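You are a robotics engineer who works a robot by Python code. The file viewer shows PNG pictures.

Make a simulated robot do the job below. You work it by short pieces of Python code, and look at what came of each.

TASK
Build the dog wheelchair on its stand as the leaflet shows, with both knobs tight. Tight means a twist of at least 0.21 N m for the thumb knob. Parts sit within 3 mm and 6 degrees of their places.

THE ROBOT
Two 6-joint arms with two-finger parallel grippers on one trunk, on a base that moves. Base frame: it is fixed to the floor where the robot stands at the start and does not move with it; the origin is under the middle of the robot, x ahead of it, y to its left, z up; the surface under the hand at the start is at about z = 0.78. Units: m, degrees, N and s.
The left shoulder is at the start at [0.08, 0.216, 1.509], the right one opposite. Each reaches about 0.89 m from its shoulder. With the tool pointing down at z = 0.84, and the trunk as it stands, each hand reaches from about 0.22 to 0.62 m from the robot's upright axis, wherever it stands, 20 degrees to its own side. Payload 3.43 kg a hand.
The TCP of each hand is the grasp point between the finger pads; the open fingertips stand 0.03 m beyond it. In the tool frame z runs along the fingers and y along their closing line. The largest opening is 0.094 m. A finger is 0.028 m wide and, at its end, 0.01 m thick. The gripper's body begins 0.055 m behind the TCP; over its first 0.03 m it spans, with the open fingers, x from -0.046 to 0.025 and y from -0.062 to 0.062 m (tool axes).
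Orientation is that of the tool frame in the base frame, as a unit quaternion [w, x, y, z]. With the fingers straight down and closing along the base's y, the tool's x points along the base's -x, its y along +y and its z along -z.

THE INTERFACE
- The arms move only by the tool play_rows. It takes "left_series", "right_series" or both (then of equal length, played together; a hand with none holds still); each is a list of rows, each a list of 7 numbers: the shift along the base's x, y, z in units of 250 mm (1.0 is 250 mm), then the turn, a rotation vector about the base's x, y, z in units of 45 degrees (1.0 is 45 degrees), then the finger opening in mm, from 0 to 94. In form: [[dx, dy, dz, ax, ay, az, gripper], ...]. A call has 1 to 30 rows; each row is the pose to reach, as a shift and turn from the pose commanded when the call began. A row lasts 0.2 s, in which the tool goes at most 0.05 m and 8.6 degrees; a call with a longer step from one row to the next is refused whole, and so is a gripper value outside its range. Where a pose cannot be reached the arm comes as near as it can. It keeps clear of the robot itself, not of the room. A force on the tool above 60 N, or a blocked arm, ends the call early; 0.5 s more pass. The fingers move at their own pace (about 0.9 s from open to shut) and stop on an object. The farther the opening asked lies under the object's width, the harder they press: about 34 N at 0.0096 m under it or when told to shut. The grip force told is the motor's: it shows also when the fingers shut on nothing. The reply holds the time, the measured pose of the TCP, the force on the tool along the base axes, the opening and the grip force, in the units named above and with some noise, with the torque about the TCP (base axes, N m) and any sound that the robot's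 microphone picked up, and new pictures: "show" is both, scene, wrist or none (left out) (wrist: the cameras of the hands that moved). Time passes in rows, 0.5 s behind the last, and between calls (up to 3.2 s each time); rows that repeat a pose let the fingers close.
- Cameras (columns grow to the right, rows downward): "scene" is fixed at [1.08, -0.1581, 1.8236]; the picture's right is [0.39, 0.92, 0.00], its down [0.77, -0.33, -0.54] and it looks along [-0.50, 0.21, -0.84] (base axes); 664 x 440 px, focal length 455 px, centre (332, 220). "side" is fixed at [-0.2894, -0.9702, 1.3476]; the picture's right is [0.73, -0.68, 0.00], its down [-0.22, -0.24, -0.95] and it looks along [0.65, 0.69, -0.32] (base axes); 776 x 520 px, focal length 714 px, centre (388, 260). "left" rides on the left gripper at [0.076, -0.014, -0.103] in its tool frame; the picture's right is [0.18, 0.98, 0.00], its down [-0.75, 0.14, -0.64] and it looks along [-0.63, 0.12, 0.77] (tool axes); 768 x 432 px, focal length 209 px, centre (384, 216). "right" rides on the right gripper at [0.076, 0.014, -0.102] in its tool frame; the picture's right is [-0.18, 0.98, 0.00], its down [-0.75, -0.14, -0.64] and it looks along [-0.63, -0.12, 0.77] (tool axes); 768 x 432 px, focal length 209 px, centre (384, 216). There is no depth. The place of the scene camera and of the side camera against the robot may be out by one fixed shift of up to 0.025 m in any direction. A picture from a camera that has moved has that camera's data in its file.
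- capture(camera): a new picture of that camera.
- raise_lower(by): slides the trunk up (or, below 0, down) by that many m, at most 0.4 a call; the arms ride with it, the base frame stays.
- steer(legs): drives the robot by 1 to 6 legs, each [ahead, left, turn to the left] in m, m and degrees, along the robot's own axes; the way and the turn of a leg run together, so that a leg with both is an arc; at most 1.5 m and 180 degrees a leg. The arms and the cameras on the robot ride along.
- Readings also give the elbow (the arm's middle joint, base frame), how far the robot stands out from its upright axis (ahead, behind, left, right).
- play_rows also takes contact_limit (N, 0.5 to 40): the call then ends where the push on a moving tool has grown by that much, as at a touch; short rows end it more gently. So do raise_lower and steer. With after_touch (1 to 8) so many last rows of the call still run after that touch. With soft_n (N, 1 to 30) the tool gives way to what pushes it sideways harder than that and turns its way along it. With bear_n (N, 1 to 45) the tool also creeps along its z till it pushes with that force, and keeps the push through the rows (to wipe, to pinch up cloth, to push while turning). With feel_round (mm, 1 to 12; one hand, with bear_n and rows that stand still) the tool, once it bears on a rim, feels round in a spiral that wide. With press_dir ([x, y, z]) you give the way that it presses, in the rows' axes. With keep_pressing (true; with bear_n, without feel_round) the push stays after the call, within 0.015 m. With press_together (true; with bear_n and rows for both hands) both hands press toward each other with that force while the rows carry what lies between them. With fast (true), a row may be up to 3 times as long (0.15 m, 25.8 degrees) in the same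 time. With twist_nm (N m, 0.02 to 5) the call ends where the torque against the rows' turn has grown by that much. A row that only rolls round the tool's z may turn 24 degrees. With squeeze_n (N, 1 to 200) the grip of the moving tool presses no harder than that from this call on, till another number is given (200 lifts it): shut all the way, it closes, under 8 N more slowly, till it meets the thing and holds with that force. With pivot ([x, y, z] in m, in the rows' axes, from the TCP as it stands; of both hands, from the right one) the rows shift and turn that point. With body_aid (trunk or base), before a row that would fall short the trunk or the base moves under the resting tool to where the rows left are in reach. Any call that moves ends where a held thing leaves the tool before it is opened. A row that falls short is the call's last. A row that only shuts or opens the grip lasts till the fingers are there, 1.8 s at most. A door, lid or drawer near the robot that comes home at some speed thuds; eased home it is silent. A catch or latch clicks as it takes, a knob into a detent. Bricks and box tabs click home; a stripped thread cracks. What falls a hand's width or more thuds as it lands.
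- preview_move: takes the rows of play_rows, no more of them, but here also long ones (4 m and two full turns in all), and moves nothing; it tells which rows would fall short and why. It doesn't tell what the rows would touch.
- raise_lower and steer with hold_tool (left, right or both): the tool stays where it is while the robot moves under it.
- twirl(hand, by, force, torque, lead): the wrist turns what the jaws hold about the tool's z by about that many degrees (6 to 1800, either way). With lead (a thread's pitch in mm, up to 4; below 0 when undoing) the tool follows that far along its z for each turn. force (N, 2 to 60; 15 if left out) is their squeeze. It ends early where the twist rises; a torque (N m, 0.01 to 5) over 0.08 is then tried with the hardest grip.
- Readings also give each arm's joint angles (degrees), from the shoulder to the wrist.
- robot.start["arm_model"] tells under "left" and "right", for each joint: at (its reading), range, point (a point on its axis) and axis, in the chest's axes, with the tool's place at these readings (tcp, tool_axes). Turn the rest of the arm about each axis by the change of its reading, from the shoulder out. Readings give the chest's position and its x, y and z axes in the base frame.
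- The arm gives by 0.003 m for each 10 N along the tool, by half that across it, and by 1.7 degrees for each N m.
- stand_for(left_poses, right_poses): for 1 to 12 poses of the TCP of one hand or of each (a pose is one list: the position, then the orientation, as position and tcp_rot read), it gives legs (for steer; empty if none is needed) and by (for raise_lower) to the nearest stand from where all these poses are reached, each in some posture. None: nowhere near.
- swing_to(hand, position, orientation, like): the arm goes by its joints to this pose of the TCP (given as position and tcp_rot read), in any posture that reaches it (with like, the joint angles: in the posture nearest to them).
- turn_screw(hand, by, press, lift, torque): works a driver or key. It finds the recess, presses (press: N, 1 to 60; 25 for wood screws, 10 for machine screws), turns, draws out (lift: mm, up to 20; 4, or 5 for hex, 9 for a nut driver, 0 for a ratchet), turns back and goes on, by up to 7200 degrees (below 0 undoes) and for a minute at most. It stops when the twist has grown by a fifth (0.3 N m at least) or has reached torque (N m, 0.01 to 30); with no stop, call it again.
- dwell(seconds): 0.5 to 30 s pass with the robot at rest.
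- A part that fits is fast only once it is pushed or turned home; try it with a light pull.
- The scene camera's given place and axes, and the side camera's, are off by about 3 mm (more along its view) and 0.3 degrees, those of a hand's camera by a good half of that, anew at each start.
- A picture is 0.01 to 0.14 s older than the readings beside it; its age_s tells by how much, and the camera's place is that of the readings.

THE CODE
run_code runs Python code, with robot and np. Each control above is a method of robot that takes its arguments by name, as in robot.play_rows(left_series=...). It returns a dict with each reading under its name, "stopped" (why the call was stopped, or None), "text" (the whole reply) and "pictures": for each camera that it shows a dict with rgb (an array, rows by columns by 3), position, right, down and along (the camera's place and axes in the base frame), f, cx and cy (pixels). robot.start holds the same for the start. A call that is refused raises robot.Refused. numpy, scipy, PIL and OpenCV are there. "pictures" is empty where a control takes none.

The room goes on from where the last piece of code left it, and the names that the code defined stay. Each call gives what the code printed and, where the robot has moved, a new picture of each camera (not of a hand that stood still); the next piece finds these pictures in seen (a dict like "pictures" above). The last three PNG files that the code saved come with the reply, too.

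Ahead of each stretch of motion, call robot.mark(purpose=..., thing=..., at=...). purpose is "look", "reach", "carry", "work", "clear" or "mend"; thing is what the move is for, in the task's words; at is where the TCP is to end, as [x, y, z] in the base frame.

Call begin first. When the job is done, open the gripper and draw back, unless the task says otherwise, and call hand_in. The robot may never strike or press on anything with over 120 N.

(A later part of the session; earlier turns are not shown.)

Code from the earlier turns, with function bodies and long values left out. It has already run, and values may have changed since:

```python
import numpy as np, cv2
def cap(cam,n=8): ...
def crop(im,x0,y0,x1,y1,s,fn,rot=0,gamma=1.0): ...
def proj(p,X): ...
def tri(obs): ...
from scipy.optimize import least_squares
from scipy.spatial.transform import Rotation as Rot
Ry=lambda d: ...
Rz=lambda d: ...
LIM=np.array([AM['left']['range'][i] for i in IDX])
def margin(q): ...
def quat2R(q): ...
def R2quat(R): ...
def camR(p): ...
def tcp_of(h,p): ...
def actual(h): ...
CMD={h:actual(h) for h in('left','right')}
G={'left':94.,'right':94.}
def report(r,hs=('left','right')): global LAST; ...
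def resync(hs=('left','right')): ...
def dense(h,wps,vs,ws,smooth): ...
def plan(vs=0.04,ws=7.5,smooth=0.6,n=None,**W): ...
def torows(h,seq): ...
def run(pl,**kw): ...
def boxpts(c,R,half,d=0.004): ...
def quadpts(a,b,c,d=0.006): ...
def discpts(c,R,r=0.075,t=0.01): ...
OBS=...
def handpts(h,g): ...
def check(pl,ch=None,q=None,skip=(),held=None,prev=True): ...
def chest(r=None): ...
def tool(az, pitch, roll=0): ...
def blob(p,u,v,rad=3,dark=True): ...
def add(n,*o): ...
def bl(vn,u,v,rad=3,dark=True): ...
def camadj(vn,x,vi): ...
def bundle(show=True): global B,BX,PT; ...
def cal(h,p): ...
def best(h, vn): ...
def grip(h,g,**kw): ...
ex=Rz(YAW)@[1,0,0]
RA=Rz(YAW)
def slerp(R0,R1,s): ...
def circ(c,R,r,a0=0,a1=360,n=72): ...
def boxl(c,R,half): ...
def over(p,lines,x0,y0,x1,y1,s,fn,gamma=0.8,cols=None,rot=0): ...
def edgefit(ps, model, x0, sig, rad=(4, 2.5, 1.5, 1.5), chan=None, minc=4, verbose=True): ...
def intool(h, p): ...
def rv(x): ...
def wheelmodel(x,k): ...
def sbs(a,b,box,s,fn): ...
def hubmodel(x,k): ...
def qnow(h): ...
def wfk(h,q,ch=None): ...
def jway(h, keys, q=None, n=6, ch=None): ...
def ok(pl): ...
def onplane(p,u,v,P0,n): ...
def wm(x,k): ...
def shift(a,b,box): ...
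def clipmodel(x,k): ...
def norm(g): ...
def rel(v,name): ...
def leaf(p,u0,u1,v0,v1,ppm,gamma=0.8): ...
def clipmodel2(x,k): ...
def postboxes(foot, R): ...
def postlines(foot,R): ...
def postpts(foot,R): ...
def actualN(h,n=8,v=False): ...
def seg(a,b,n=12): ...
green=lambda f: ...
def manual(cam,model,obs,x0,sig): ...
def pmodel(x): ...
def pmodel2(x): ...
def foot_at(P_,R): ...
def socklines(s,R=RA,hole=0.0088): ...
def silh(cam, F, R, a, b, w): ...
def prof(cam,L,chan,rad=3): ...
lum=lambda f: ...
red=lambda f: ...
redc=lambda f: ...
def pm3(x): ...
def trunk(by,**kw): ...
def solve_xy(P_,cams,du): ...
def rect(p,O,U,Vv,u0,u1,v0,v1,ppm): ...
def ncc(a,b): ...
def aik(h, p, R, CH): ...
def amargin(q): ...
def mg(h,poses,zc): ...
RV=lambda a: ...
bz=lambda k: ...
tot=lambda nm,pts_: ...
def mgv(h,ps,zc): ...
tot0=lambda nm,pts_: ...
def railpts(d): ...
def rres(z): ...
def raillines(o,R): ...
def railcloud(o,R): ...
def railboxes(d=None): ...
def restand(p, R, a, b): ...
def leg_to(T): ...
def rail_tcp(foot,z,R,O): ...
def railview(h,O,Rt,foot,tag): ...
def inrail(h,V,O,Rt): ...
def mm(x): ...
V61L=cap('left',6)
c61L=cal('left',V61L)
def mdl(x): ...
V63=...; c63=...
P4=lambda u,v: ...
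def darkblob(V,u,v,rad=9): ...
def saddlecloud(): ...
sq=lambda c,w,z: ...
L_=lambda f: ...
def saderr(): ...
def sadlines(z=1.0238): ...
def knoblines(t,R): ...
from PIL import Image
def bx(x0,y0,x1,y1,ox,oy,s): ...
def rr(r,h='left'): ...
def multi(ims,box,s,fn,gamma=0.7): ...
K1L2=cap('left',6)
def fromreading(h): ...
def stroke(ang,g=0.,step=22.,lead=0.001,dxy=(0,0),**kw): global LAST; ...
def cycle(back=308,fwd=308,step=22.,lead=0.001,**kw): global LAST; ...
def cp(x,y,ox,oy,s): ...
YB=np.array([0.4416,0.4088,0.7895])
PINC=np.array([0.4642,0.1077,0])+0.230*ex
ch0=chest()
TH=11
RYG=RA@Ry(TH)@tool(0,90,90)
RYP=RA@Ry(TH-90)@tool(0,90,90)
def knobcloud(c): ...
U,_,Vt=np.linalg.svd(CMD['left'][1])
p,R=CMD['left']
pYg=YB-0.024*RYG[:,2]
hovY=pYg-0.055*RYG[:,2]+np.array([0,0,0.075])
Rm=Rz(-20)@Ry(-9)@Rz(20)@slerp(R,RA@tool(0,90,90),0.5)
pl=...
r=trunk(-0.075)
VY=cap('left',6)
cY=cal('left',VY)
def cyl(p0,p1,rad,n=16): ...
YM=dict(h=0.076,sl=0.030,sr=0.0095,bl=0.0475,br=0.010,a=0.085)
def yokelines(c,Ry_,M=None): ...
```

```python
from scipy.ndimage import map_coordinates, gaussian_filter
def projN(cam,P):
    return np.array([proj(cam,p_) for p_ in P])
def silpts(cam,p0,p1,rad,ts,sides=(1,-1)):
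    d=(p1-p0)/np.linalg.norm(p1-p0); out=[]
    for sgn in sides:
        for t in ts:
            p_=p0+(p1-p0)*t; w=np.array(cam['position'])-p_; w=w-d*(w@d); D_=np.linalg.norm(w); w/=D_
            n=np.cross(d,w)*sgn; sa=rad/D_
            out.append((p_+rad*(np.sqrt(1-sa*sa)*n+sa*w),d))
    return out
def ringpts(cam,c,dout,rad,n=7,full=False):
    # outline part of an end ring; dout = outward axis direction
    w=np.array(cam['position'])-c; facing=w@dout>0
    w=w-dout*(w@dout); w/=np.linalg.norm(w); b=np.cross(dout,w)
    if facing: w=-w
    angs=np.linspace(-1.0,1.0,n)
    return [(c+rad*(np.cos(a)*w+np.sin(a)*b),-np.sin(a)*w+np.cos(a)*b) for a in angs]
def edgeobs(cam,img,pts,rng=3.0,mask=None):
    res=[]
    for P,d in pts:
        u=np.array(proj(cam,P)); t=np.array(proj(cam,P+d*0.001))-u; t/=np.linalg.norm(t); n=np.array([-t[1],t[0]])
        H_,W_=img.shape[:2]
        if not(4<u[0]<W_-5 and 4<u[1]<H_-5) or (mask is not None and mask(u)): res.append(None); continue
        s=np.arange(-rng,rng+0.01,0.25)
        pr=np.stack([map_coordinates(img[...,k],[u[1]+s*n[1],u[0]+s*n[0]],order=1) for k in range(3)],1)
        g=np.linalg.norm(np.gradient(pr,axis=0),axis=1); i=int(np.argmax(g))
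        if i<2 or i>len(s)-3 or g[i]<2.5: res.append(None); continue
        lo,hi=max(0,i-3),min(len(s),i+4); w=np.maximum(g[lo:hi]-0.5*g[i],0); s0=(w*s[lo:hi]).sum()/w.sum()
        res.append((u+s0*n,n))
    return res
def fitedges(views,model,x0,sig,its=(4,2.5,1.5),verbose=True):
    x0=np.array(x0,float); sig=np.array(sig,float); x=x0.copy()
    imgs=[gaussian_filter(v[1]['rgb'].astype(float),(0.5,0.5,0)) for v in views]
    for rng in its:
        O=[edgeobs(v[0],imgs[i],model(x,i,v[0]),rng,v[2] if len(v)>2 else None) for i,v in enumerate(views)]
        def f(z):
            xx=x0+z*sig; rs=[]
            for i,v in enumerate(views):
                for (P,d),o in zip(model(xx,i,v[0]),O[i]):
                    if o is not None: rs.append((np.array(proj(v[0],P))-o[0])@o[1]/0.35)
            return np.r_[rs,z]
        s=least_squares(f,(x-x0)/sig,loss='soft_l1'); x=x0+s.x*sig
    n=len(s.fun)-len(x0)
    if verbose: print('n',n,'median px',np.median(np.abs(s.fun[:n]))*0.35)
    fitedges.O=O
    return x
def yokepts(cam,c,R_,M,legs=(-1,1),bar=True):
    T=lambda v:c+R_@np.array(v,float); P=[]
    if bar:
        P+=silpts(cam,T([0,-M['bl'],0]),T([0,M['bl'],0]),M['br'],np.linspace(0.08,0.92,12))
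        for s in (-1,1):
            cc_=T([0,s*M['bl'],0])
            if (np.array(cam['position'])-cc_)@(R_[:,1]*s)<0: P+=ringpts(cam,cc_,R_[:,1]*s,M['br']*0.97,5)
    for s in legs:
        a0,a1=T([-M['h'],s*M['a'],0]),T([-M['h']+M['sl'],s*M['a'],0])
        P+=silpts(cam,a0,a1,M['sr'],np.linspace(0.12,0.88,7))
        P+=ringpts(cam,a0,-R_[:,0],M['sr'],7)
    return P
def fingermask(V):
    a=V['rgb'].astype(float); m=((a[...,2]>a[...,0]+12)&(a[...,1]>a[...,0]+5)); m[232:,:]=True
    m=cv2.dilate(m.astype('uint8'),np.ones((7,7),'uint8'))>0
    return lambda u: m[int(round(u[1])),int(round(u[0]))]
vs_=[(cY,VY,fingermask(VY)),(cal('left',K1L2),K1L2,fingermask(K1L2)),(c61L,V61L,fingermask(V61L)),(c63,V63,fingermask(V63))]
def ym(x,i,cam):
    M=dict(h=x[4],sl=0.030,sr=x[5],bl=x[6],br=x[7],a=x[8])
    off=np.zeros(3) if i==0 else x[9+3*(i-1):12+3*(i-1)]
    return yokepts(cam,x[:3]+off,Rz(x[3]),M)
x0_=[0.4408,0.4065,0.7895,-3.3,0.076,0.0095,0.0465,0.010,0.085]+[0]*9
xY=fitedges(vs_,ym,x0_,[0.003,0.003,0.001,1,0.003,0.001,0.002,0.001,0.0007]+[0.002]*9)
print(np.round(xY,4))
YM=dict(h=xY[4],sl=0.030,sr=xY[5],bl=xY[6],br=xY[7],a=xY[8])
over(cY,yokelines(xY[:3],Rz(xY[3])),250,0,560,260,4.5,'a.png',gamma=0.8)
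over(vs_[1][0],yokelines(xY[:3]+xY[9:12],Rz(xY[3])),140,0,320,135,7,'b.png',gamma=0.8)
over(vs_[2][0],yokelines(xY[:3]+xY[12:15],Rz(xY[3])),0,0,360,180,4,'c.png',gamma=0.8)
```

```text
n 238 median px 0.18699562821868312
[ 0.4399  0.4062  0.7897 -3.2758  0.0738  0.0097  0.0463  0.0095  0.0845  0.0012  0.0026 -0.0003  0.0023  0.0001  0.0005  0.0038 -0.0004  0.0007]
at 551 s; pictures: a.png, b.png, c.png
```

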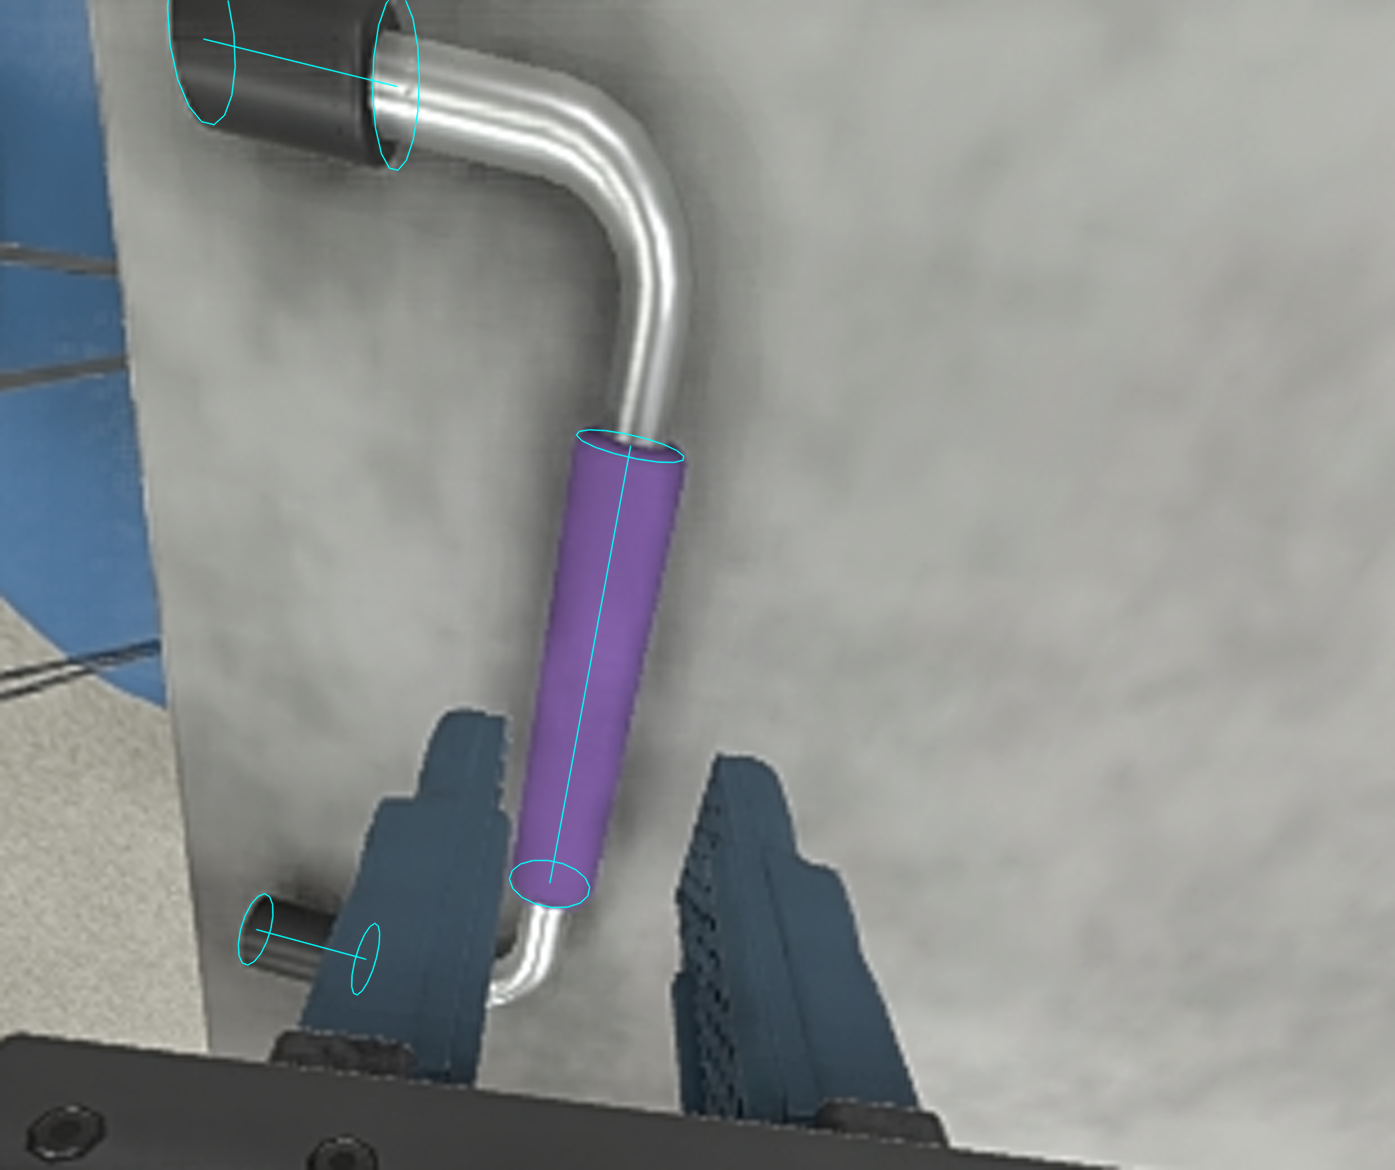

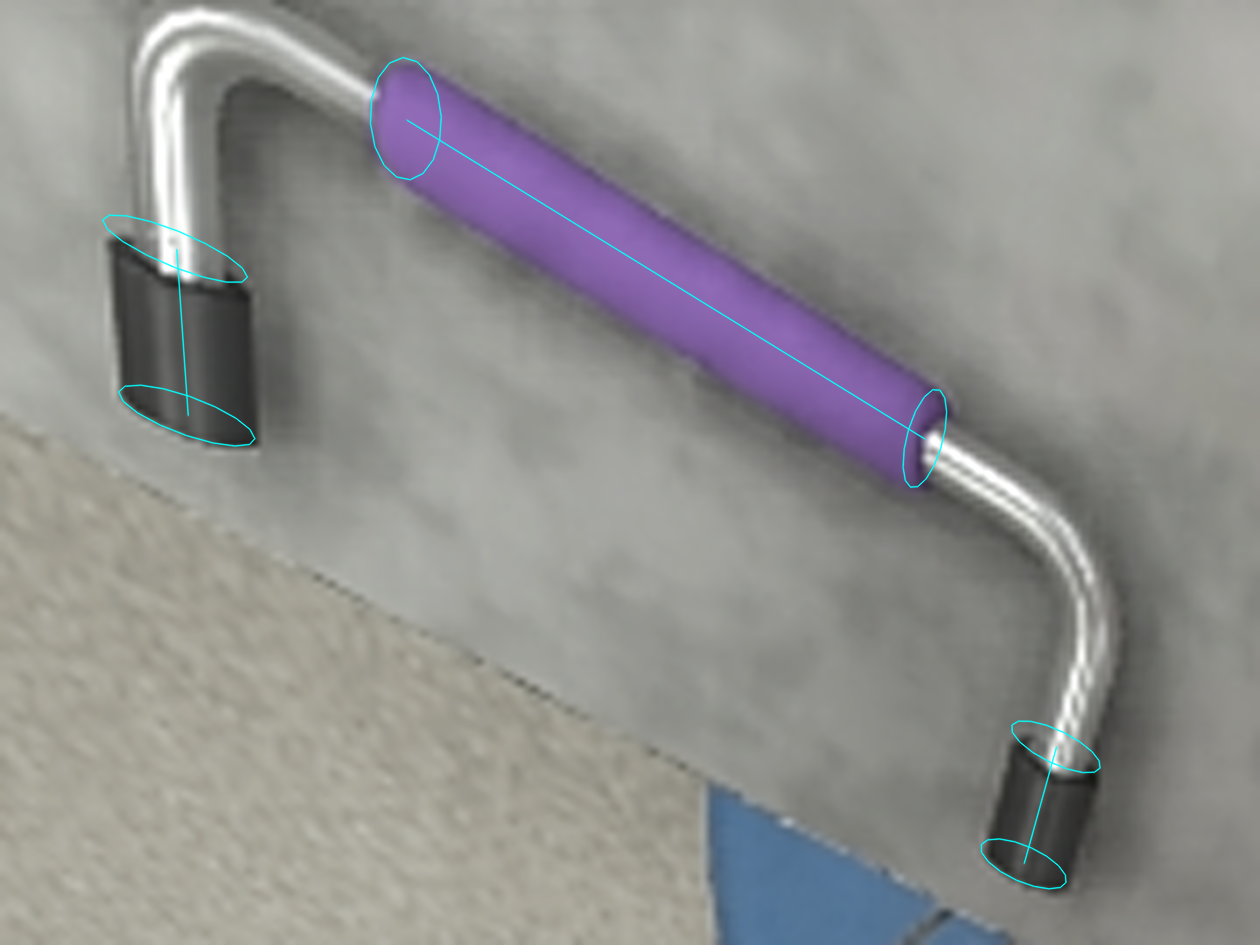

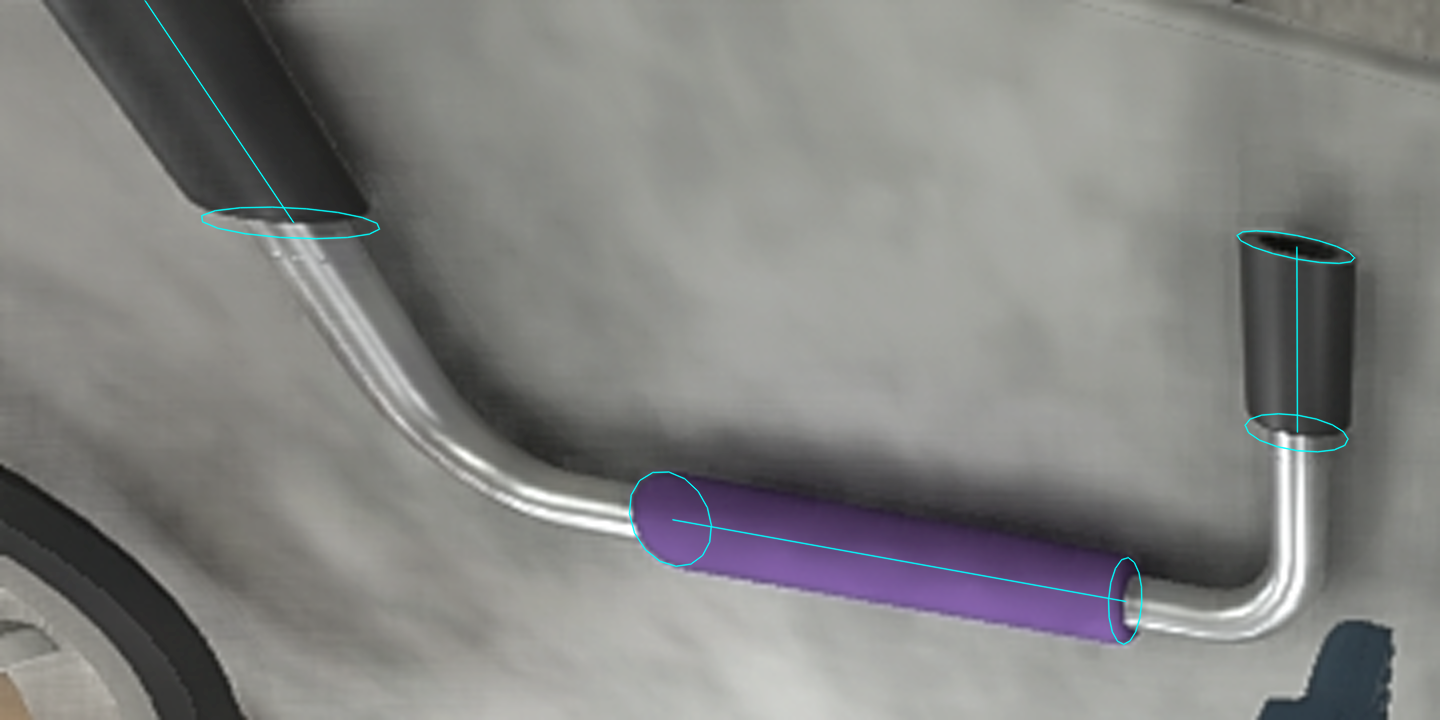

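```python
YM.update(h=0.074,sl=0.028,sr=0.0096,br=0.0095,a=0.085)
YB=xY[:3].copy()
resync(('left',))
pYg=YB-0.0243*RYG[:,2]
robot.mark(purpose='reach',thing='yoke',at=pYg.round(4).tolist())
pl=plan(left=[(pYg-0.022*RYG[:,2],RYG,28.),(pYg-0.004*RYG[:,2],RYG,28.,0.7),(pYg,RYG,28.,0.2)],vs=0.012,smooth=0.4)
print(len(pl['left']))
r=run(pl,contact_limit=3.5); rr(r)
VY2=cap('left',6); cT=intool('left',VY2)
tY,RY=actual('left')
def inhand(V,x0=None,sig=None):
    cT=intool('left',V)
    R0_=RYG.T@RA
    def m(x,i,cam): return yokepts(cam,x[:3],Rot.from_rotvec(np.radians(x[3:6])).as_matrix()@R0_,YM)
    x=fitedges([(cT,V,fingermask(V))],m,x0 if x0 is not None else [0,0,0.024,0,0,0],sig or [0.003,0.003,0.003,2,1.5,1.5],its=(6,4,2.5,1.5))
    return x,x[:3],Rot.from_rotvec(np.radians(x[3:6])).as_matrix()@R0_
xh,ch_,Rh_=inhand(VY2); print(np.round(xh,4))
over(cT,yokelines(ch_,Rh_),230,0,500,250,4.2,'a.png',gamma=0.8)
```

```text
8
stopped: None | t 553.8 | base [-0.0174, 0.3904, -19.7] chest z 1.416
 left: at [0.4444 0.4069 0.8136] cmd-act mm [ 0.1 -0.9 -0.1] deg [ 0.3 -0.2 -0.1] F [-0.5, -0.5, 1.2] T [0.04, 0.01, -0.02] w 0.028 gf 0.2 q [ -4   6   0  83   4 -99 -69]
  > left joints allow a turn about the tool's z of: [100.0, -240.0]
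stopped: None | t 553.8 | heard None | pos [0.4458, 0.4056, 0.8138] F [-0.5, -0.5, 1.2] None T [0.04, 0.01, -0.02] w 0.028 0.2 q [-4.5, 5.9, 0.0, 82.9, 4.3, -99.0, -68.7]
n 25 median px 0.19326968782195042
[ 0.0002  0.0002  0.0226 -0.4717 -0.5292  0.1823]
at 554 s; pictures: scene, left, side, a.png
```

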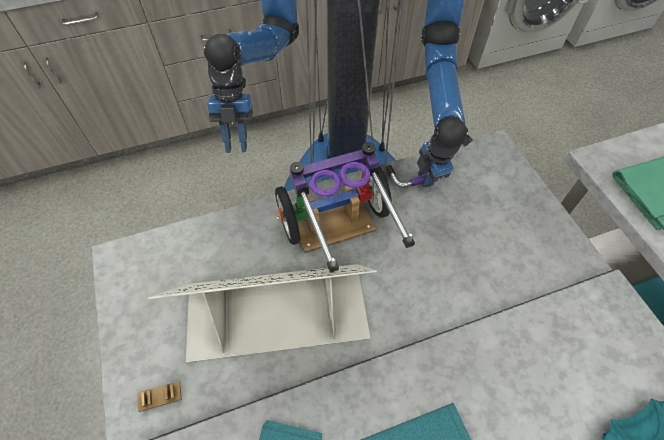

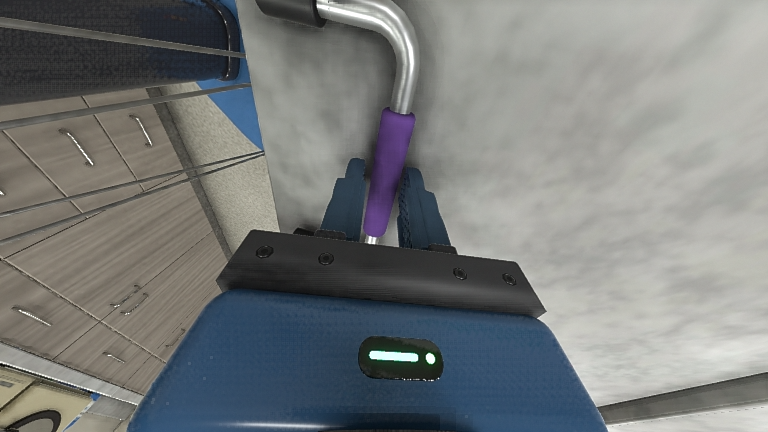

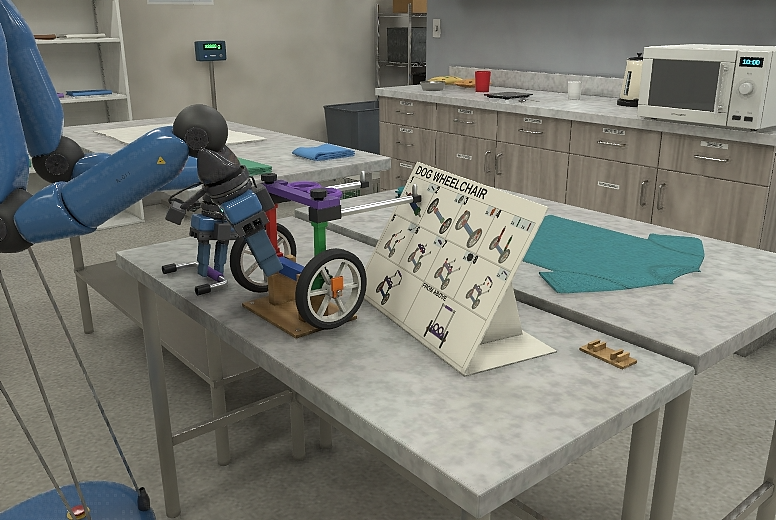

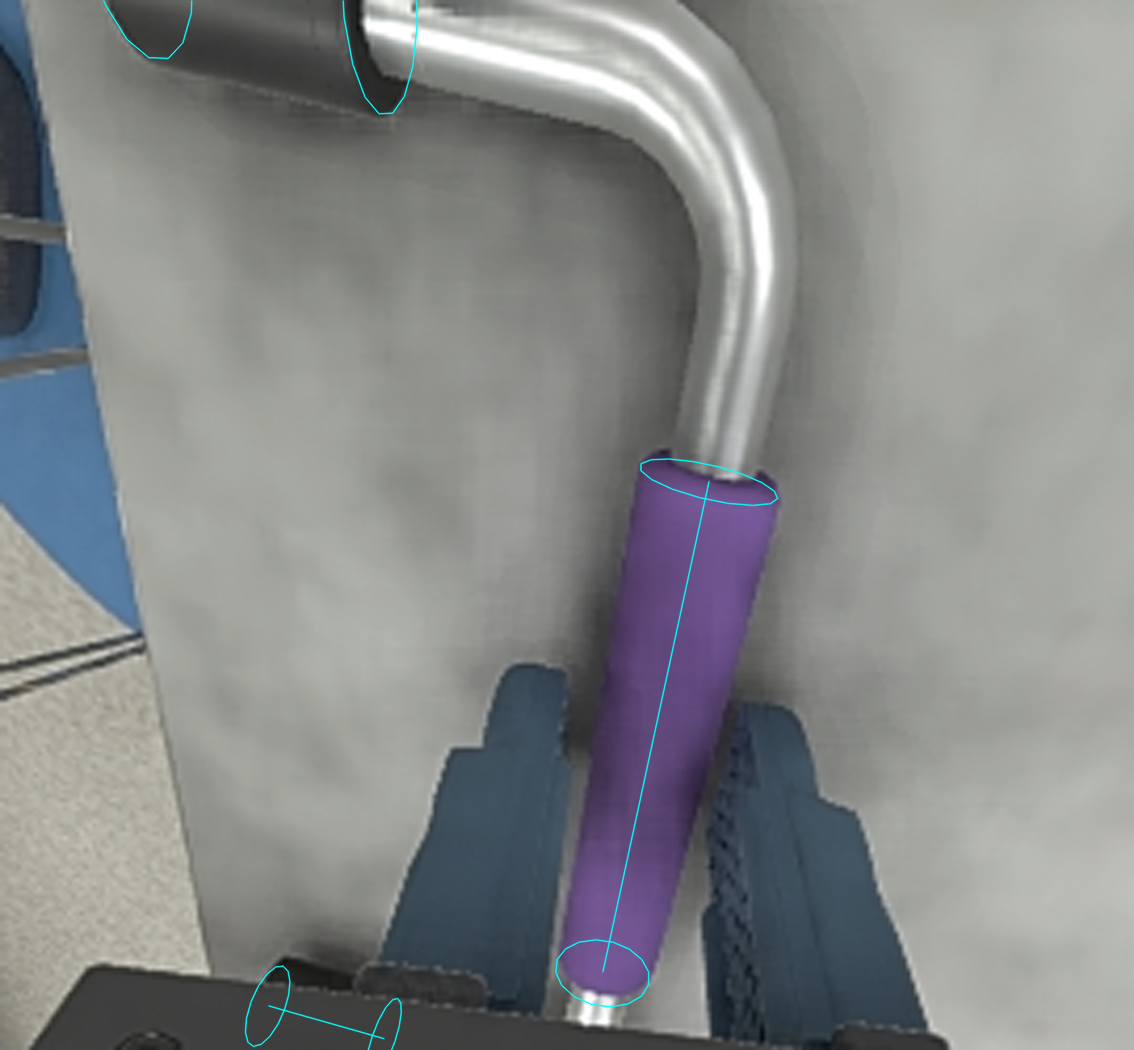

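```python
p,R=CMD['left']
r=run({'left':[(p,R,0.)]},squeeze_n=200); rr(r)
VY3=cap('left',6)
# plan the carry
cur=cal('scene',cap('scene',12)); Dd=cap('side',12); cD=cal('side',Dd); Sd=cur
crop(Sd,315,225,425,280,12,'a.png',gamma=0.8)
crop(Dd,345,165,430,215,16,'b.png',gamma=0.8)
crop(VY3,230,0,500,250,4.2,'c.png',gamma=0.8)
print([ (b[0],b[2]) if len(b)>2 else b for b in railboxes()])
```

```text
stopped: None | t 554.5 | base [-0.0174, 0.3904, -19.7] chest z 1.416
 left: at [0.4444 0.4068 0.8137] cmd-act mm [ 0.1 -0.9 -0.1] deg [ 0.2 -0.2 -0.1] F [-0.4, -0.1, 1.2] T [0.03, -0.02, -0.03] w 0.0188 gf 33.9 q [ -5   6   0  83   4 -99 -69]
  > left joints allow a turn about the tool's z of: [100.0, -240.0]
stopped: None | t 554.5 | heard None | pos [0.4458, 0.4055, 0.8138] F [-0.4, -0.1, 1.2] [-0.1, 0.16, 0.83] T [0.03, -0.02, -0.03] w 0.0188 33.9 q [-4.6, 5.9, 0.0, 82.9, 4.3, -99.0, -68.7]
[(array([0.0135, 0.    , 0.0125]), array([0.0269, 0.0135, 0.0125])), (array([0.1302, 0.    , 0.007 ]), array([0.0898, 0.006 , 0.006 ])), (array([0.23  , 0.    , 0.0067]), array([0.01  , 0.0094, 0.0067])), (array([0.23 , 0.   , 0.024]), array([0.004 , 0.004 , 0.0105])), (array([0.    , 0.    , 0.0125]), array([0.0087, 0.0087, 0.0125]))]
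at 555 s; pictures: scene, left, side, a.png, b.png, c.png
```

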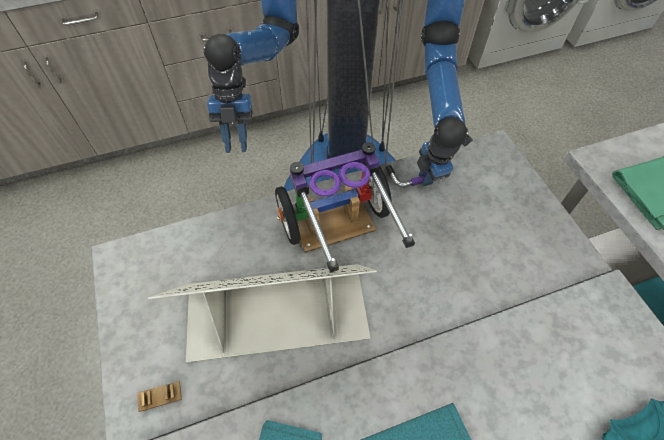

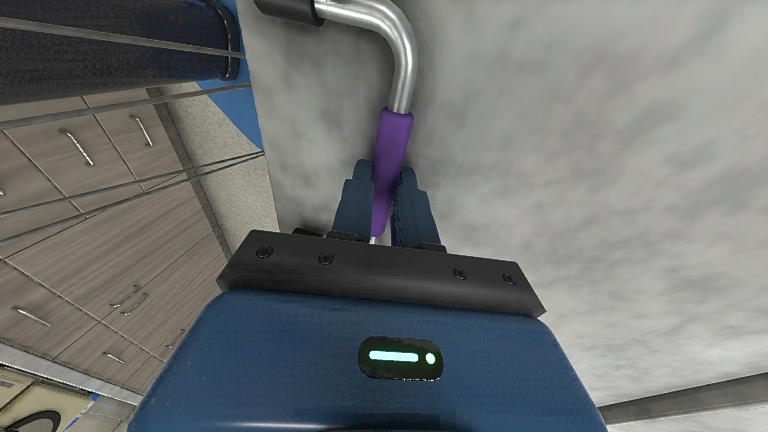

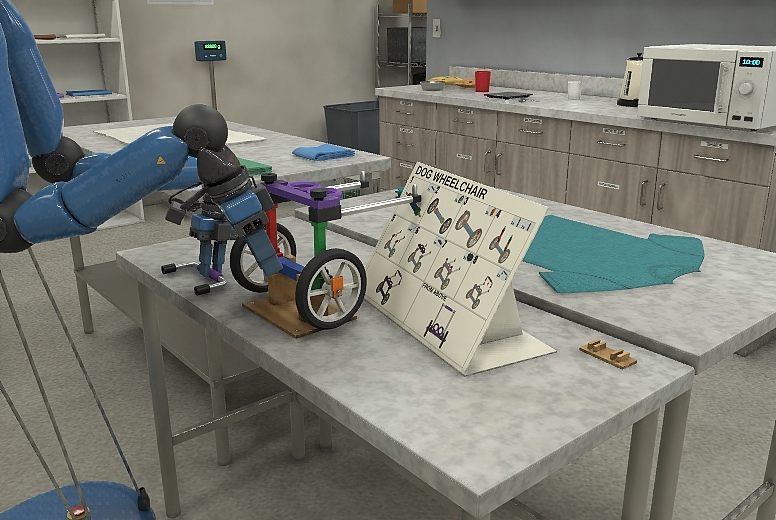

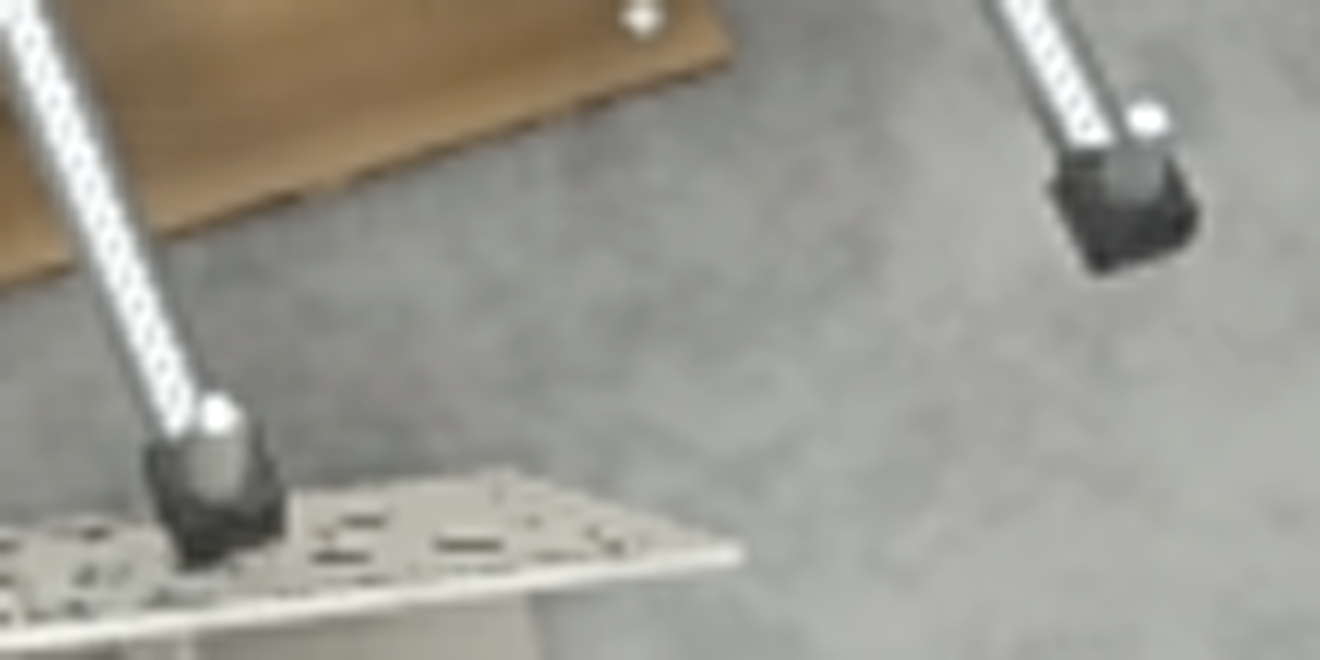

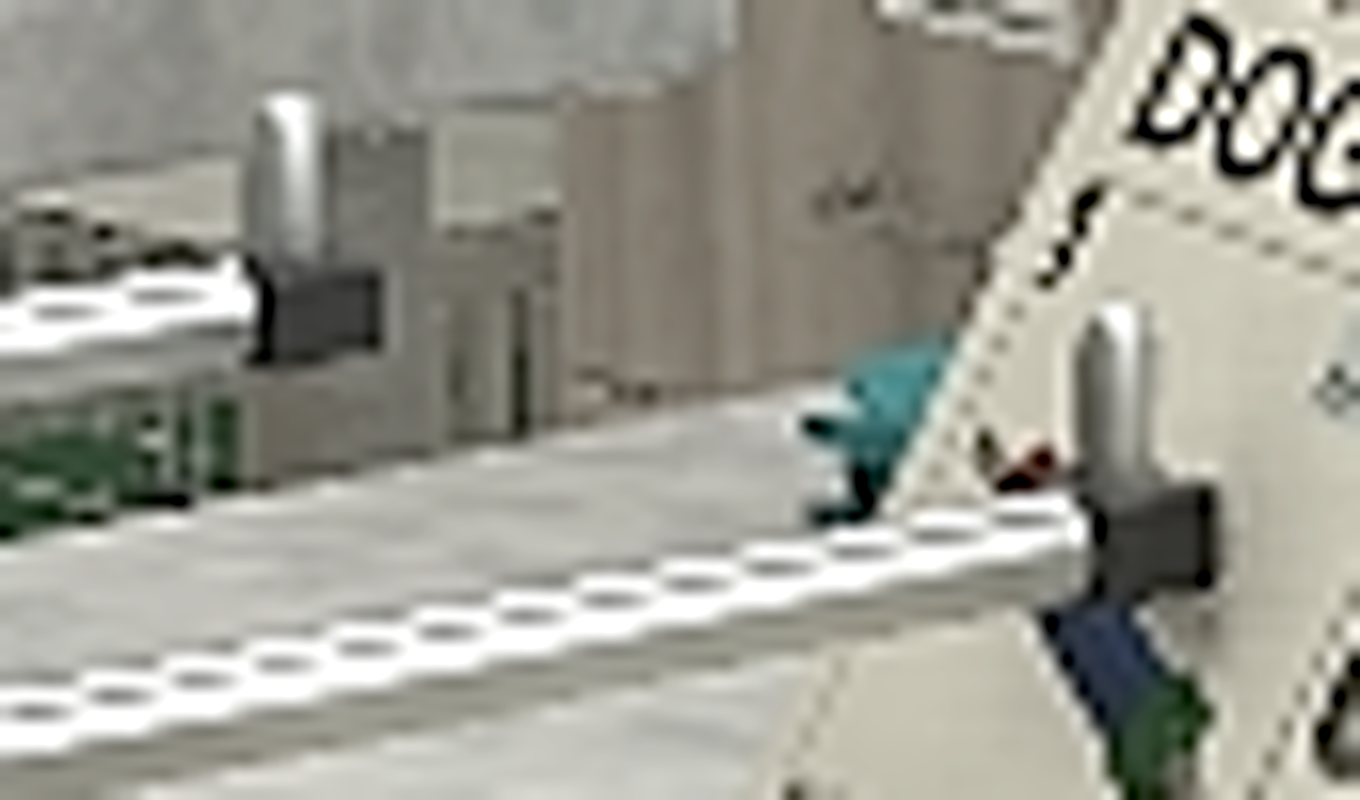

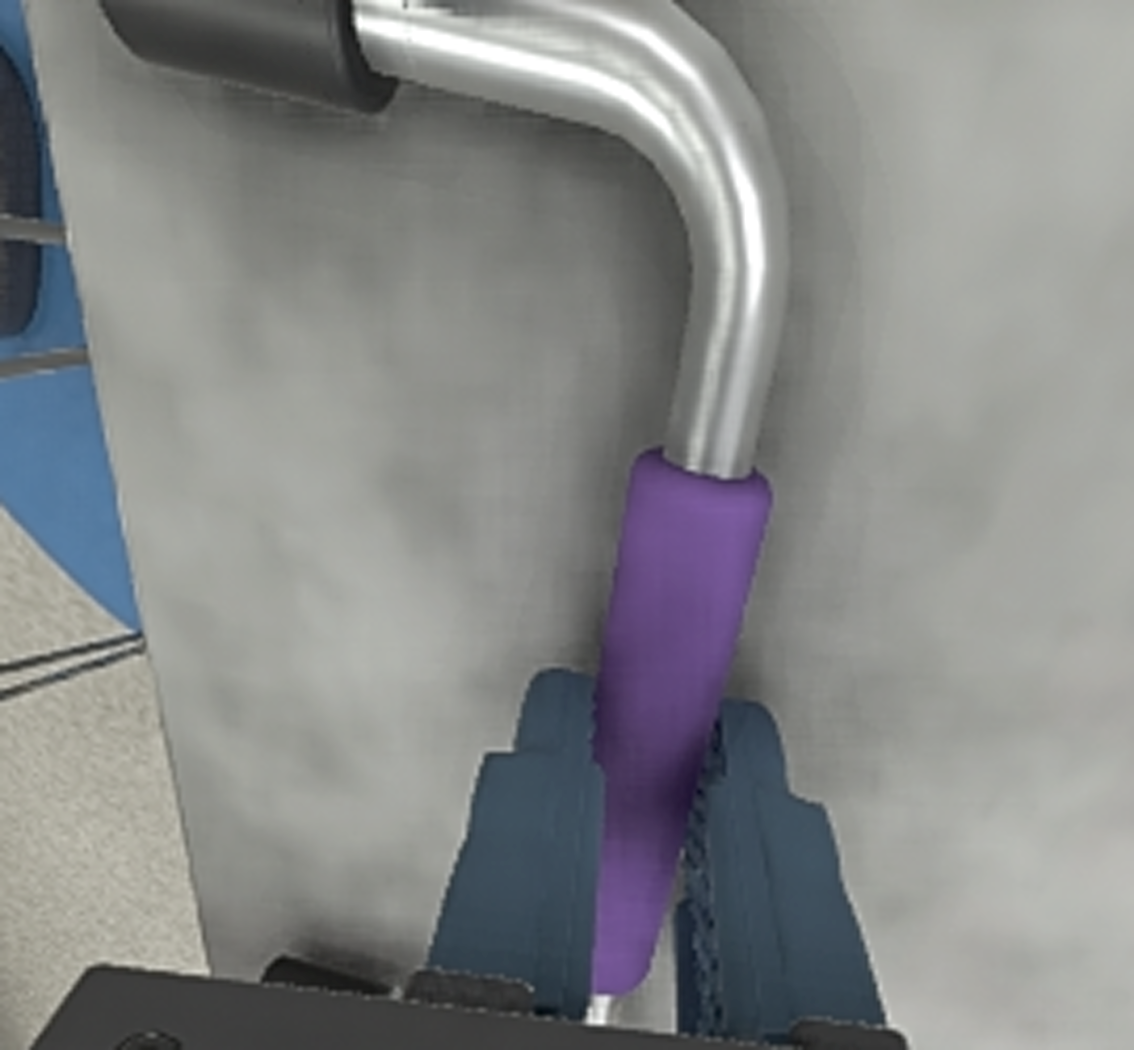

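```python
pR_=tri([(Sd,*cp(217,415,315,225,12)),(cD,*cp(1113,312,345,165,16))]); pL_=tri([(Sd,*cp(1147,120,315,225,12)),(cD,*cp(286,98,345,165,16))])
print(pR_,pL_); pinR,pinL=pR_[0],pL_[0]
print(np.linalg.norm(pinL-pinR),np.degrees(np.arctan2(-(pinL-pinR)[0],(pinL-pinR)[1])))
mid_=(pinR+pinL)/2
RYst=RA@Ry(-90)   # yoke frame standing
print(np.round(RYst,2))
cin=np.array([0,0,0.0238]); Rin=RYG.T@RA
heldY=np.concatenate([np.concatenate(yokelines(cin,Rin))]+[np.array([cin+Rin@np.array([-u_,s*0.085,0]) for u_ in np.linspace(0,0.074,8)]) for s in (-1,1)]+[np.array([cin+Rin@np.array([0,a_,0]) for a_ in np.linspace(-0.09,0.09,19)])])
OBS.pop('yoke',None)
barhov=mid_+np.array([0,0,0.074+0.016])
pHov=barhov-RYP@cin
p,R=CMD['left']
pl=plan(left=[(p+np.array([0.004,0,0.04]),R,0.,0.6),(np.array([0.56,0.39,0.98]),slerp(R,RYP,0.45),0.),(np.array([0.645,0.30,1.125]),slerp(R,RYP,0.9),0.),(pHov+np.array([-0.004,0.03,0.025]),RYP,0.),(pHov,RYP,0.,0.5)])
print(len(pl['left']),pHov,check(pl,held={'left':heldY}))
for s in pl['left']: print(np.round(s[0],3),np.round(s[1][:,2],2),np.round((heldY@s[1].T+s[0])[:,2].min(),3))
```

```text
(array([0.6886, 0.0122, 1.017 ]), [array([ 0.01, -0.01]), array([-0.01, -0.  ])]) (array([0.6987, 0.1796, 1.0172]), [array([-0.05,  0.13]), array([-0.12, -0.08])])
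0.16767054681152382 -3.4472350207834896
[[ 0.    0.06 -1.  ]
 [-0.    1.    0.06]
 [ 1.    0.    0.  ]]
left 21 rows; margin 10 (row 2, joint 4) err 0.0000 end q [-34  37  59 -71 -53 -17] near(mm,row): {('hand', 'table'): (11, 0), ('held', 'table'): (10, 0), ('held', 'railR'): (15, 20), ('held', 'railL'): (20, 20), ('held', 'leaflet'): (24, 20)}
every row is in reach
21 [0.6703 0.0972 1.1116] {'left': array([-33.5805,  37.458 ,  59.1193, -70.7811, -52.7664, -17.1192])}
[0.445 0.406 0.821] [-0.19  0.01 -0.98] 0.788
[0.448 0.406 0.84 ] [-0.18  0.01 -0.98] 0.807
[0.458 0.405 0.863] [-0.13  0.01 -0.99] 0.825
[0.477 0.402 0.886] [-0.01  0.   -1.  ] 0.84
[0.497 0.399 0.909] [ 0.12 -0.01 -0.99] 0.853
[0.518 0.396 0.932] [ 0.24 -0.01 -0.97] 0.869
[0.537 0.393 0.954] [ 0.36 -0.02 -0.93] 0.885
[0.557 0.388 0.978] [ 0.48 -0.03 -0.88] 0.903
[0.573 0.376 1.003] [ 0.59 -0.03 -0.81] 0.923
[0.589 0.359 1.03 ] [ 0.69 -0.04 -0.73] 0.947
[0.604 0.343 1.055] [ 0.77 -0.04 -0.64] 0.97
[0.62  0.327 1.082] [ 0.85 -0.05 -0.53] 0.997
[0.634 0.31  1.107] [ 0.9  -0.05 -0.42] 1.022
[0.646 0.284 1.123] [ 0.94 -0.05 -0.34] 1.041
[0.651 0.248 1.128] [ 0.95 -0.05 -0.3 ] 1.047
[0.656 0.209 1.131] [ 0.96 -0.06 -0.26] 1.05
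[0.661 0.171 1.134] [ 0.97 -0.06 -0.23] 1.054
[0.665 0.136 1.133] [ 0.98 -0.06 -0.2 ] 1.055
[0.668 0.115 1.126] [ 0.98 -0.06 -0.19] 1.047
[0.67  0.102 1.115] [ 0.98 -0.06 -0.19] 1.037
[0.67  0.097 1.112] [ 0.98 -0.06 -0.19] 1.033
at 555 s; pictures: scene, side
```

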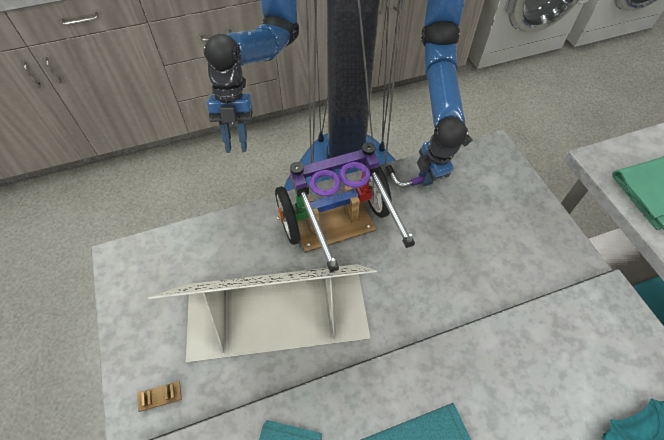

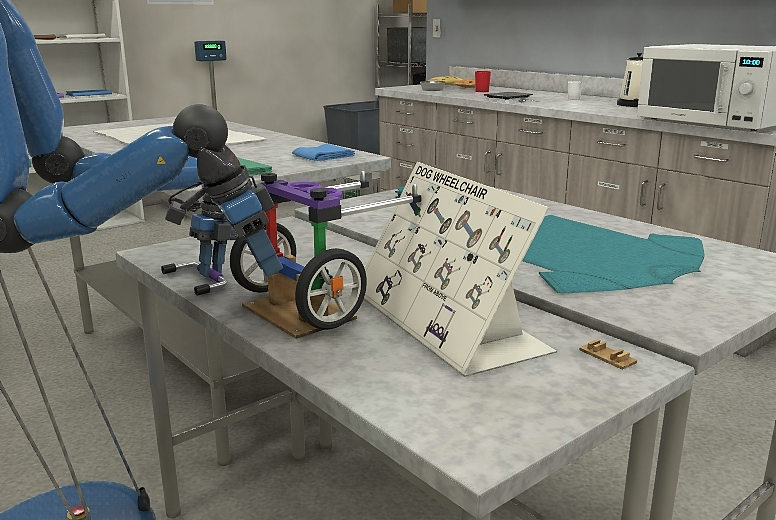

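```python
robot.mark(purpose='carry',thing='yoke',at=(pHov-[0,0,0.037]).round(4).tolist())
r=run(pl); rr(r)
VP=cap('left',8); cP=cal('left',VP); tP,RP=actual('left')
Se=cal('scene',cap('scene',12)); De=cal('side',cap('side',12))
Image.fromarray(VP['rgb']).resize((1536,864),Image.LANCZOS).save('a.png')
crop(Se,305,190,435,280,10,'b.png',gamma=0.8)
crop(De,335,120,440,215,10,'c.png',gamma=0.8)
pl_={'left':[(pHov-np.array([0,0,z]),RYP,0.) for z in (0.01,0.02,0.03,0.04)]}
print(check(pl_,prev=False))
```

```text
stopped: None | t 559.1 | base [-0.0174, 0.3904, -19.7] chest z 1.416
 left: at [0.6711 0.0969 1.1113] cmd-act mm [-0.7  0.4  0.3] deg [-0.  -0.1  0.2] F [-1.3, 0.1, -0.5] T [0.0, 0.0, 0.0] w 0.0188 gf 33.5 q [-34  37   0  59 -70 -53 -18]
  > left joints allow a turn about the tool's z of: [150.0, -190.0]
stopped: None | t 559.1 | heard None | pos [0.6723, 0.0969, 1.1123] F [-1.3, 0.1, -0.5] None T [0.0, 0.0, 0.0] w 0.0188 33.5 q [-33.5, 37.4, 0.0, 59.4, -70.4, -52.6, -17.7]
left 4 rows; margin 49 (row 3, joint 2) err 0.0000 end q [-34  38  51 -77 -51  -8] near(mm,row): {('hand', 'saddle'): (20, 3)}
{'left': array([-33.5819,  37.9665,  51.0204, -76.5464, -50.6271,  -7.8327])}
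at 559 s; pictures: scene, left, side, a.png, b.png, c.png
```

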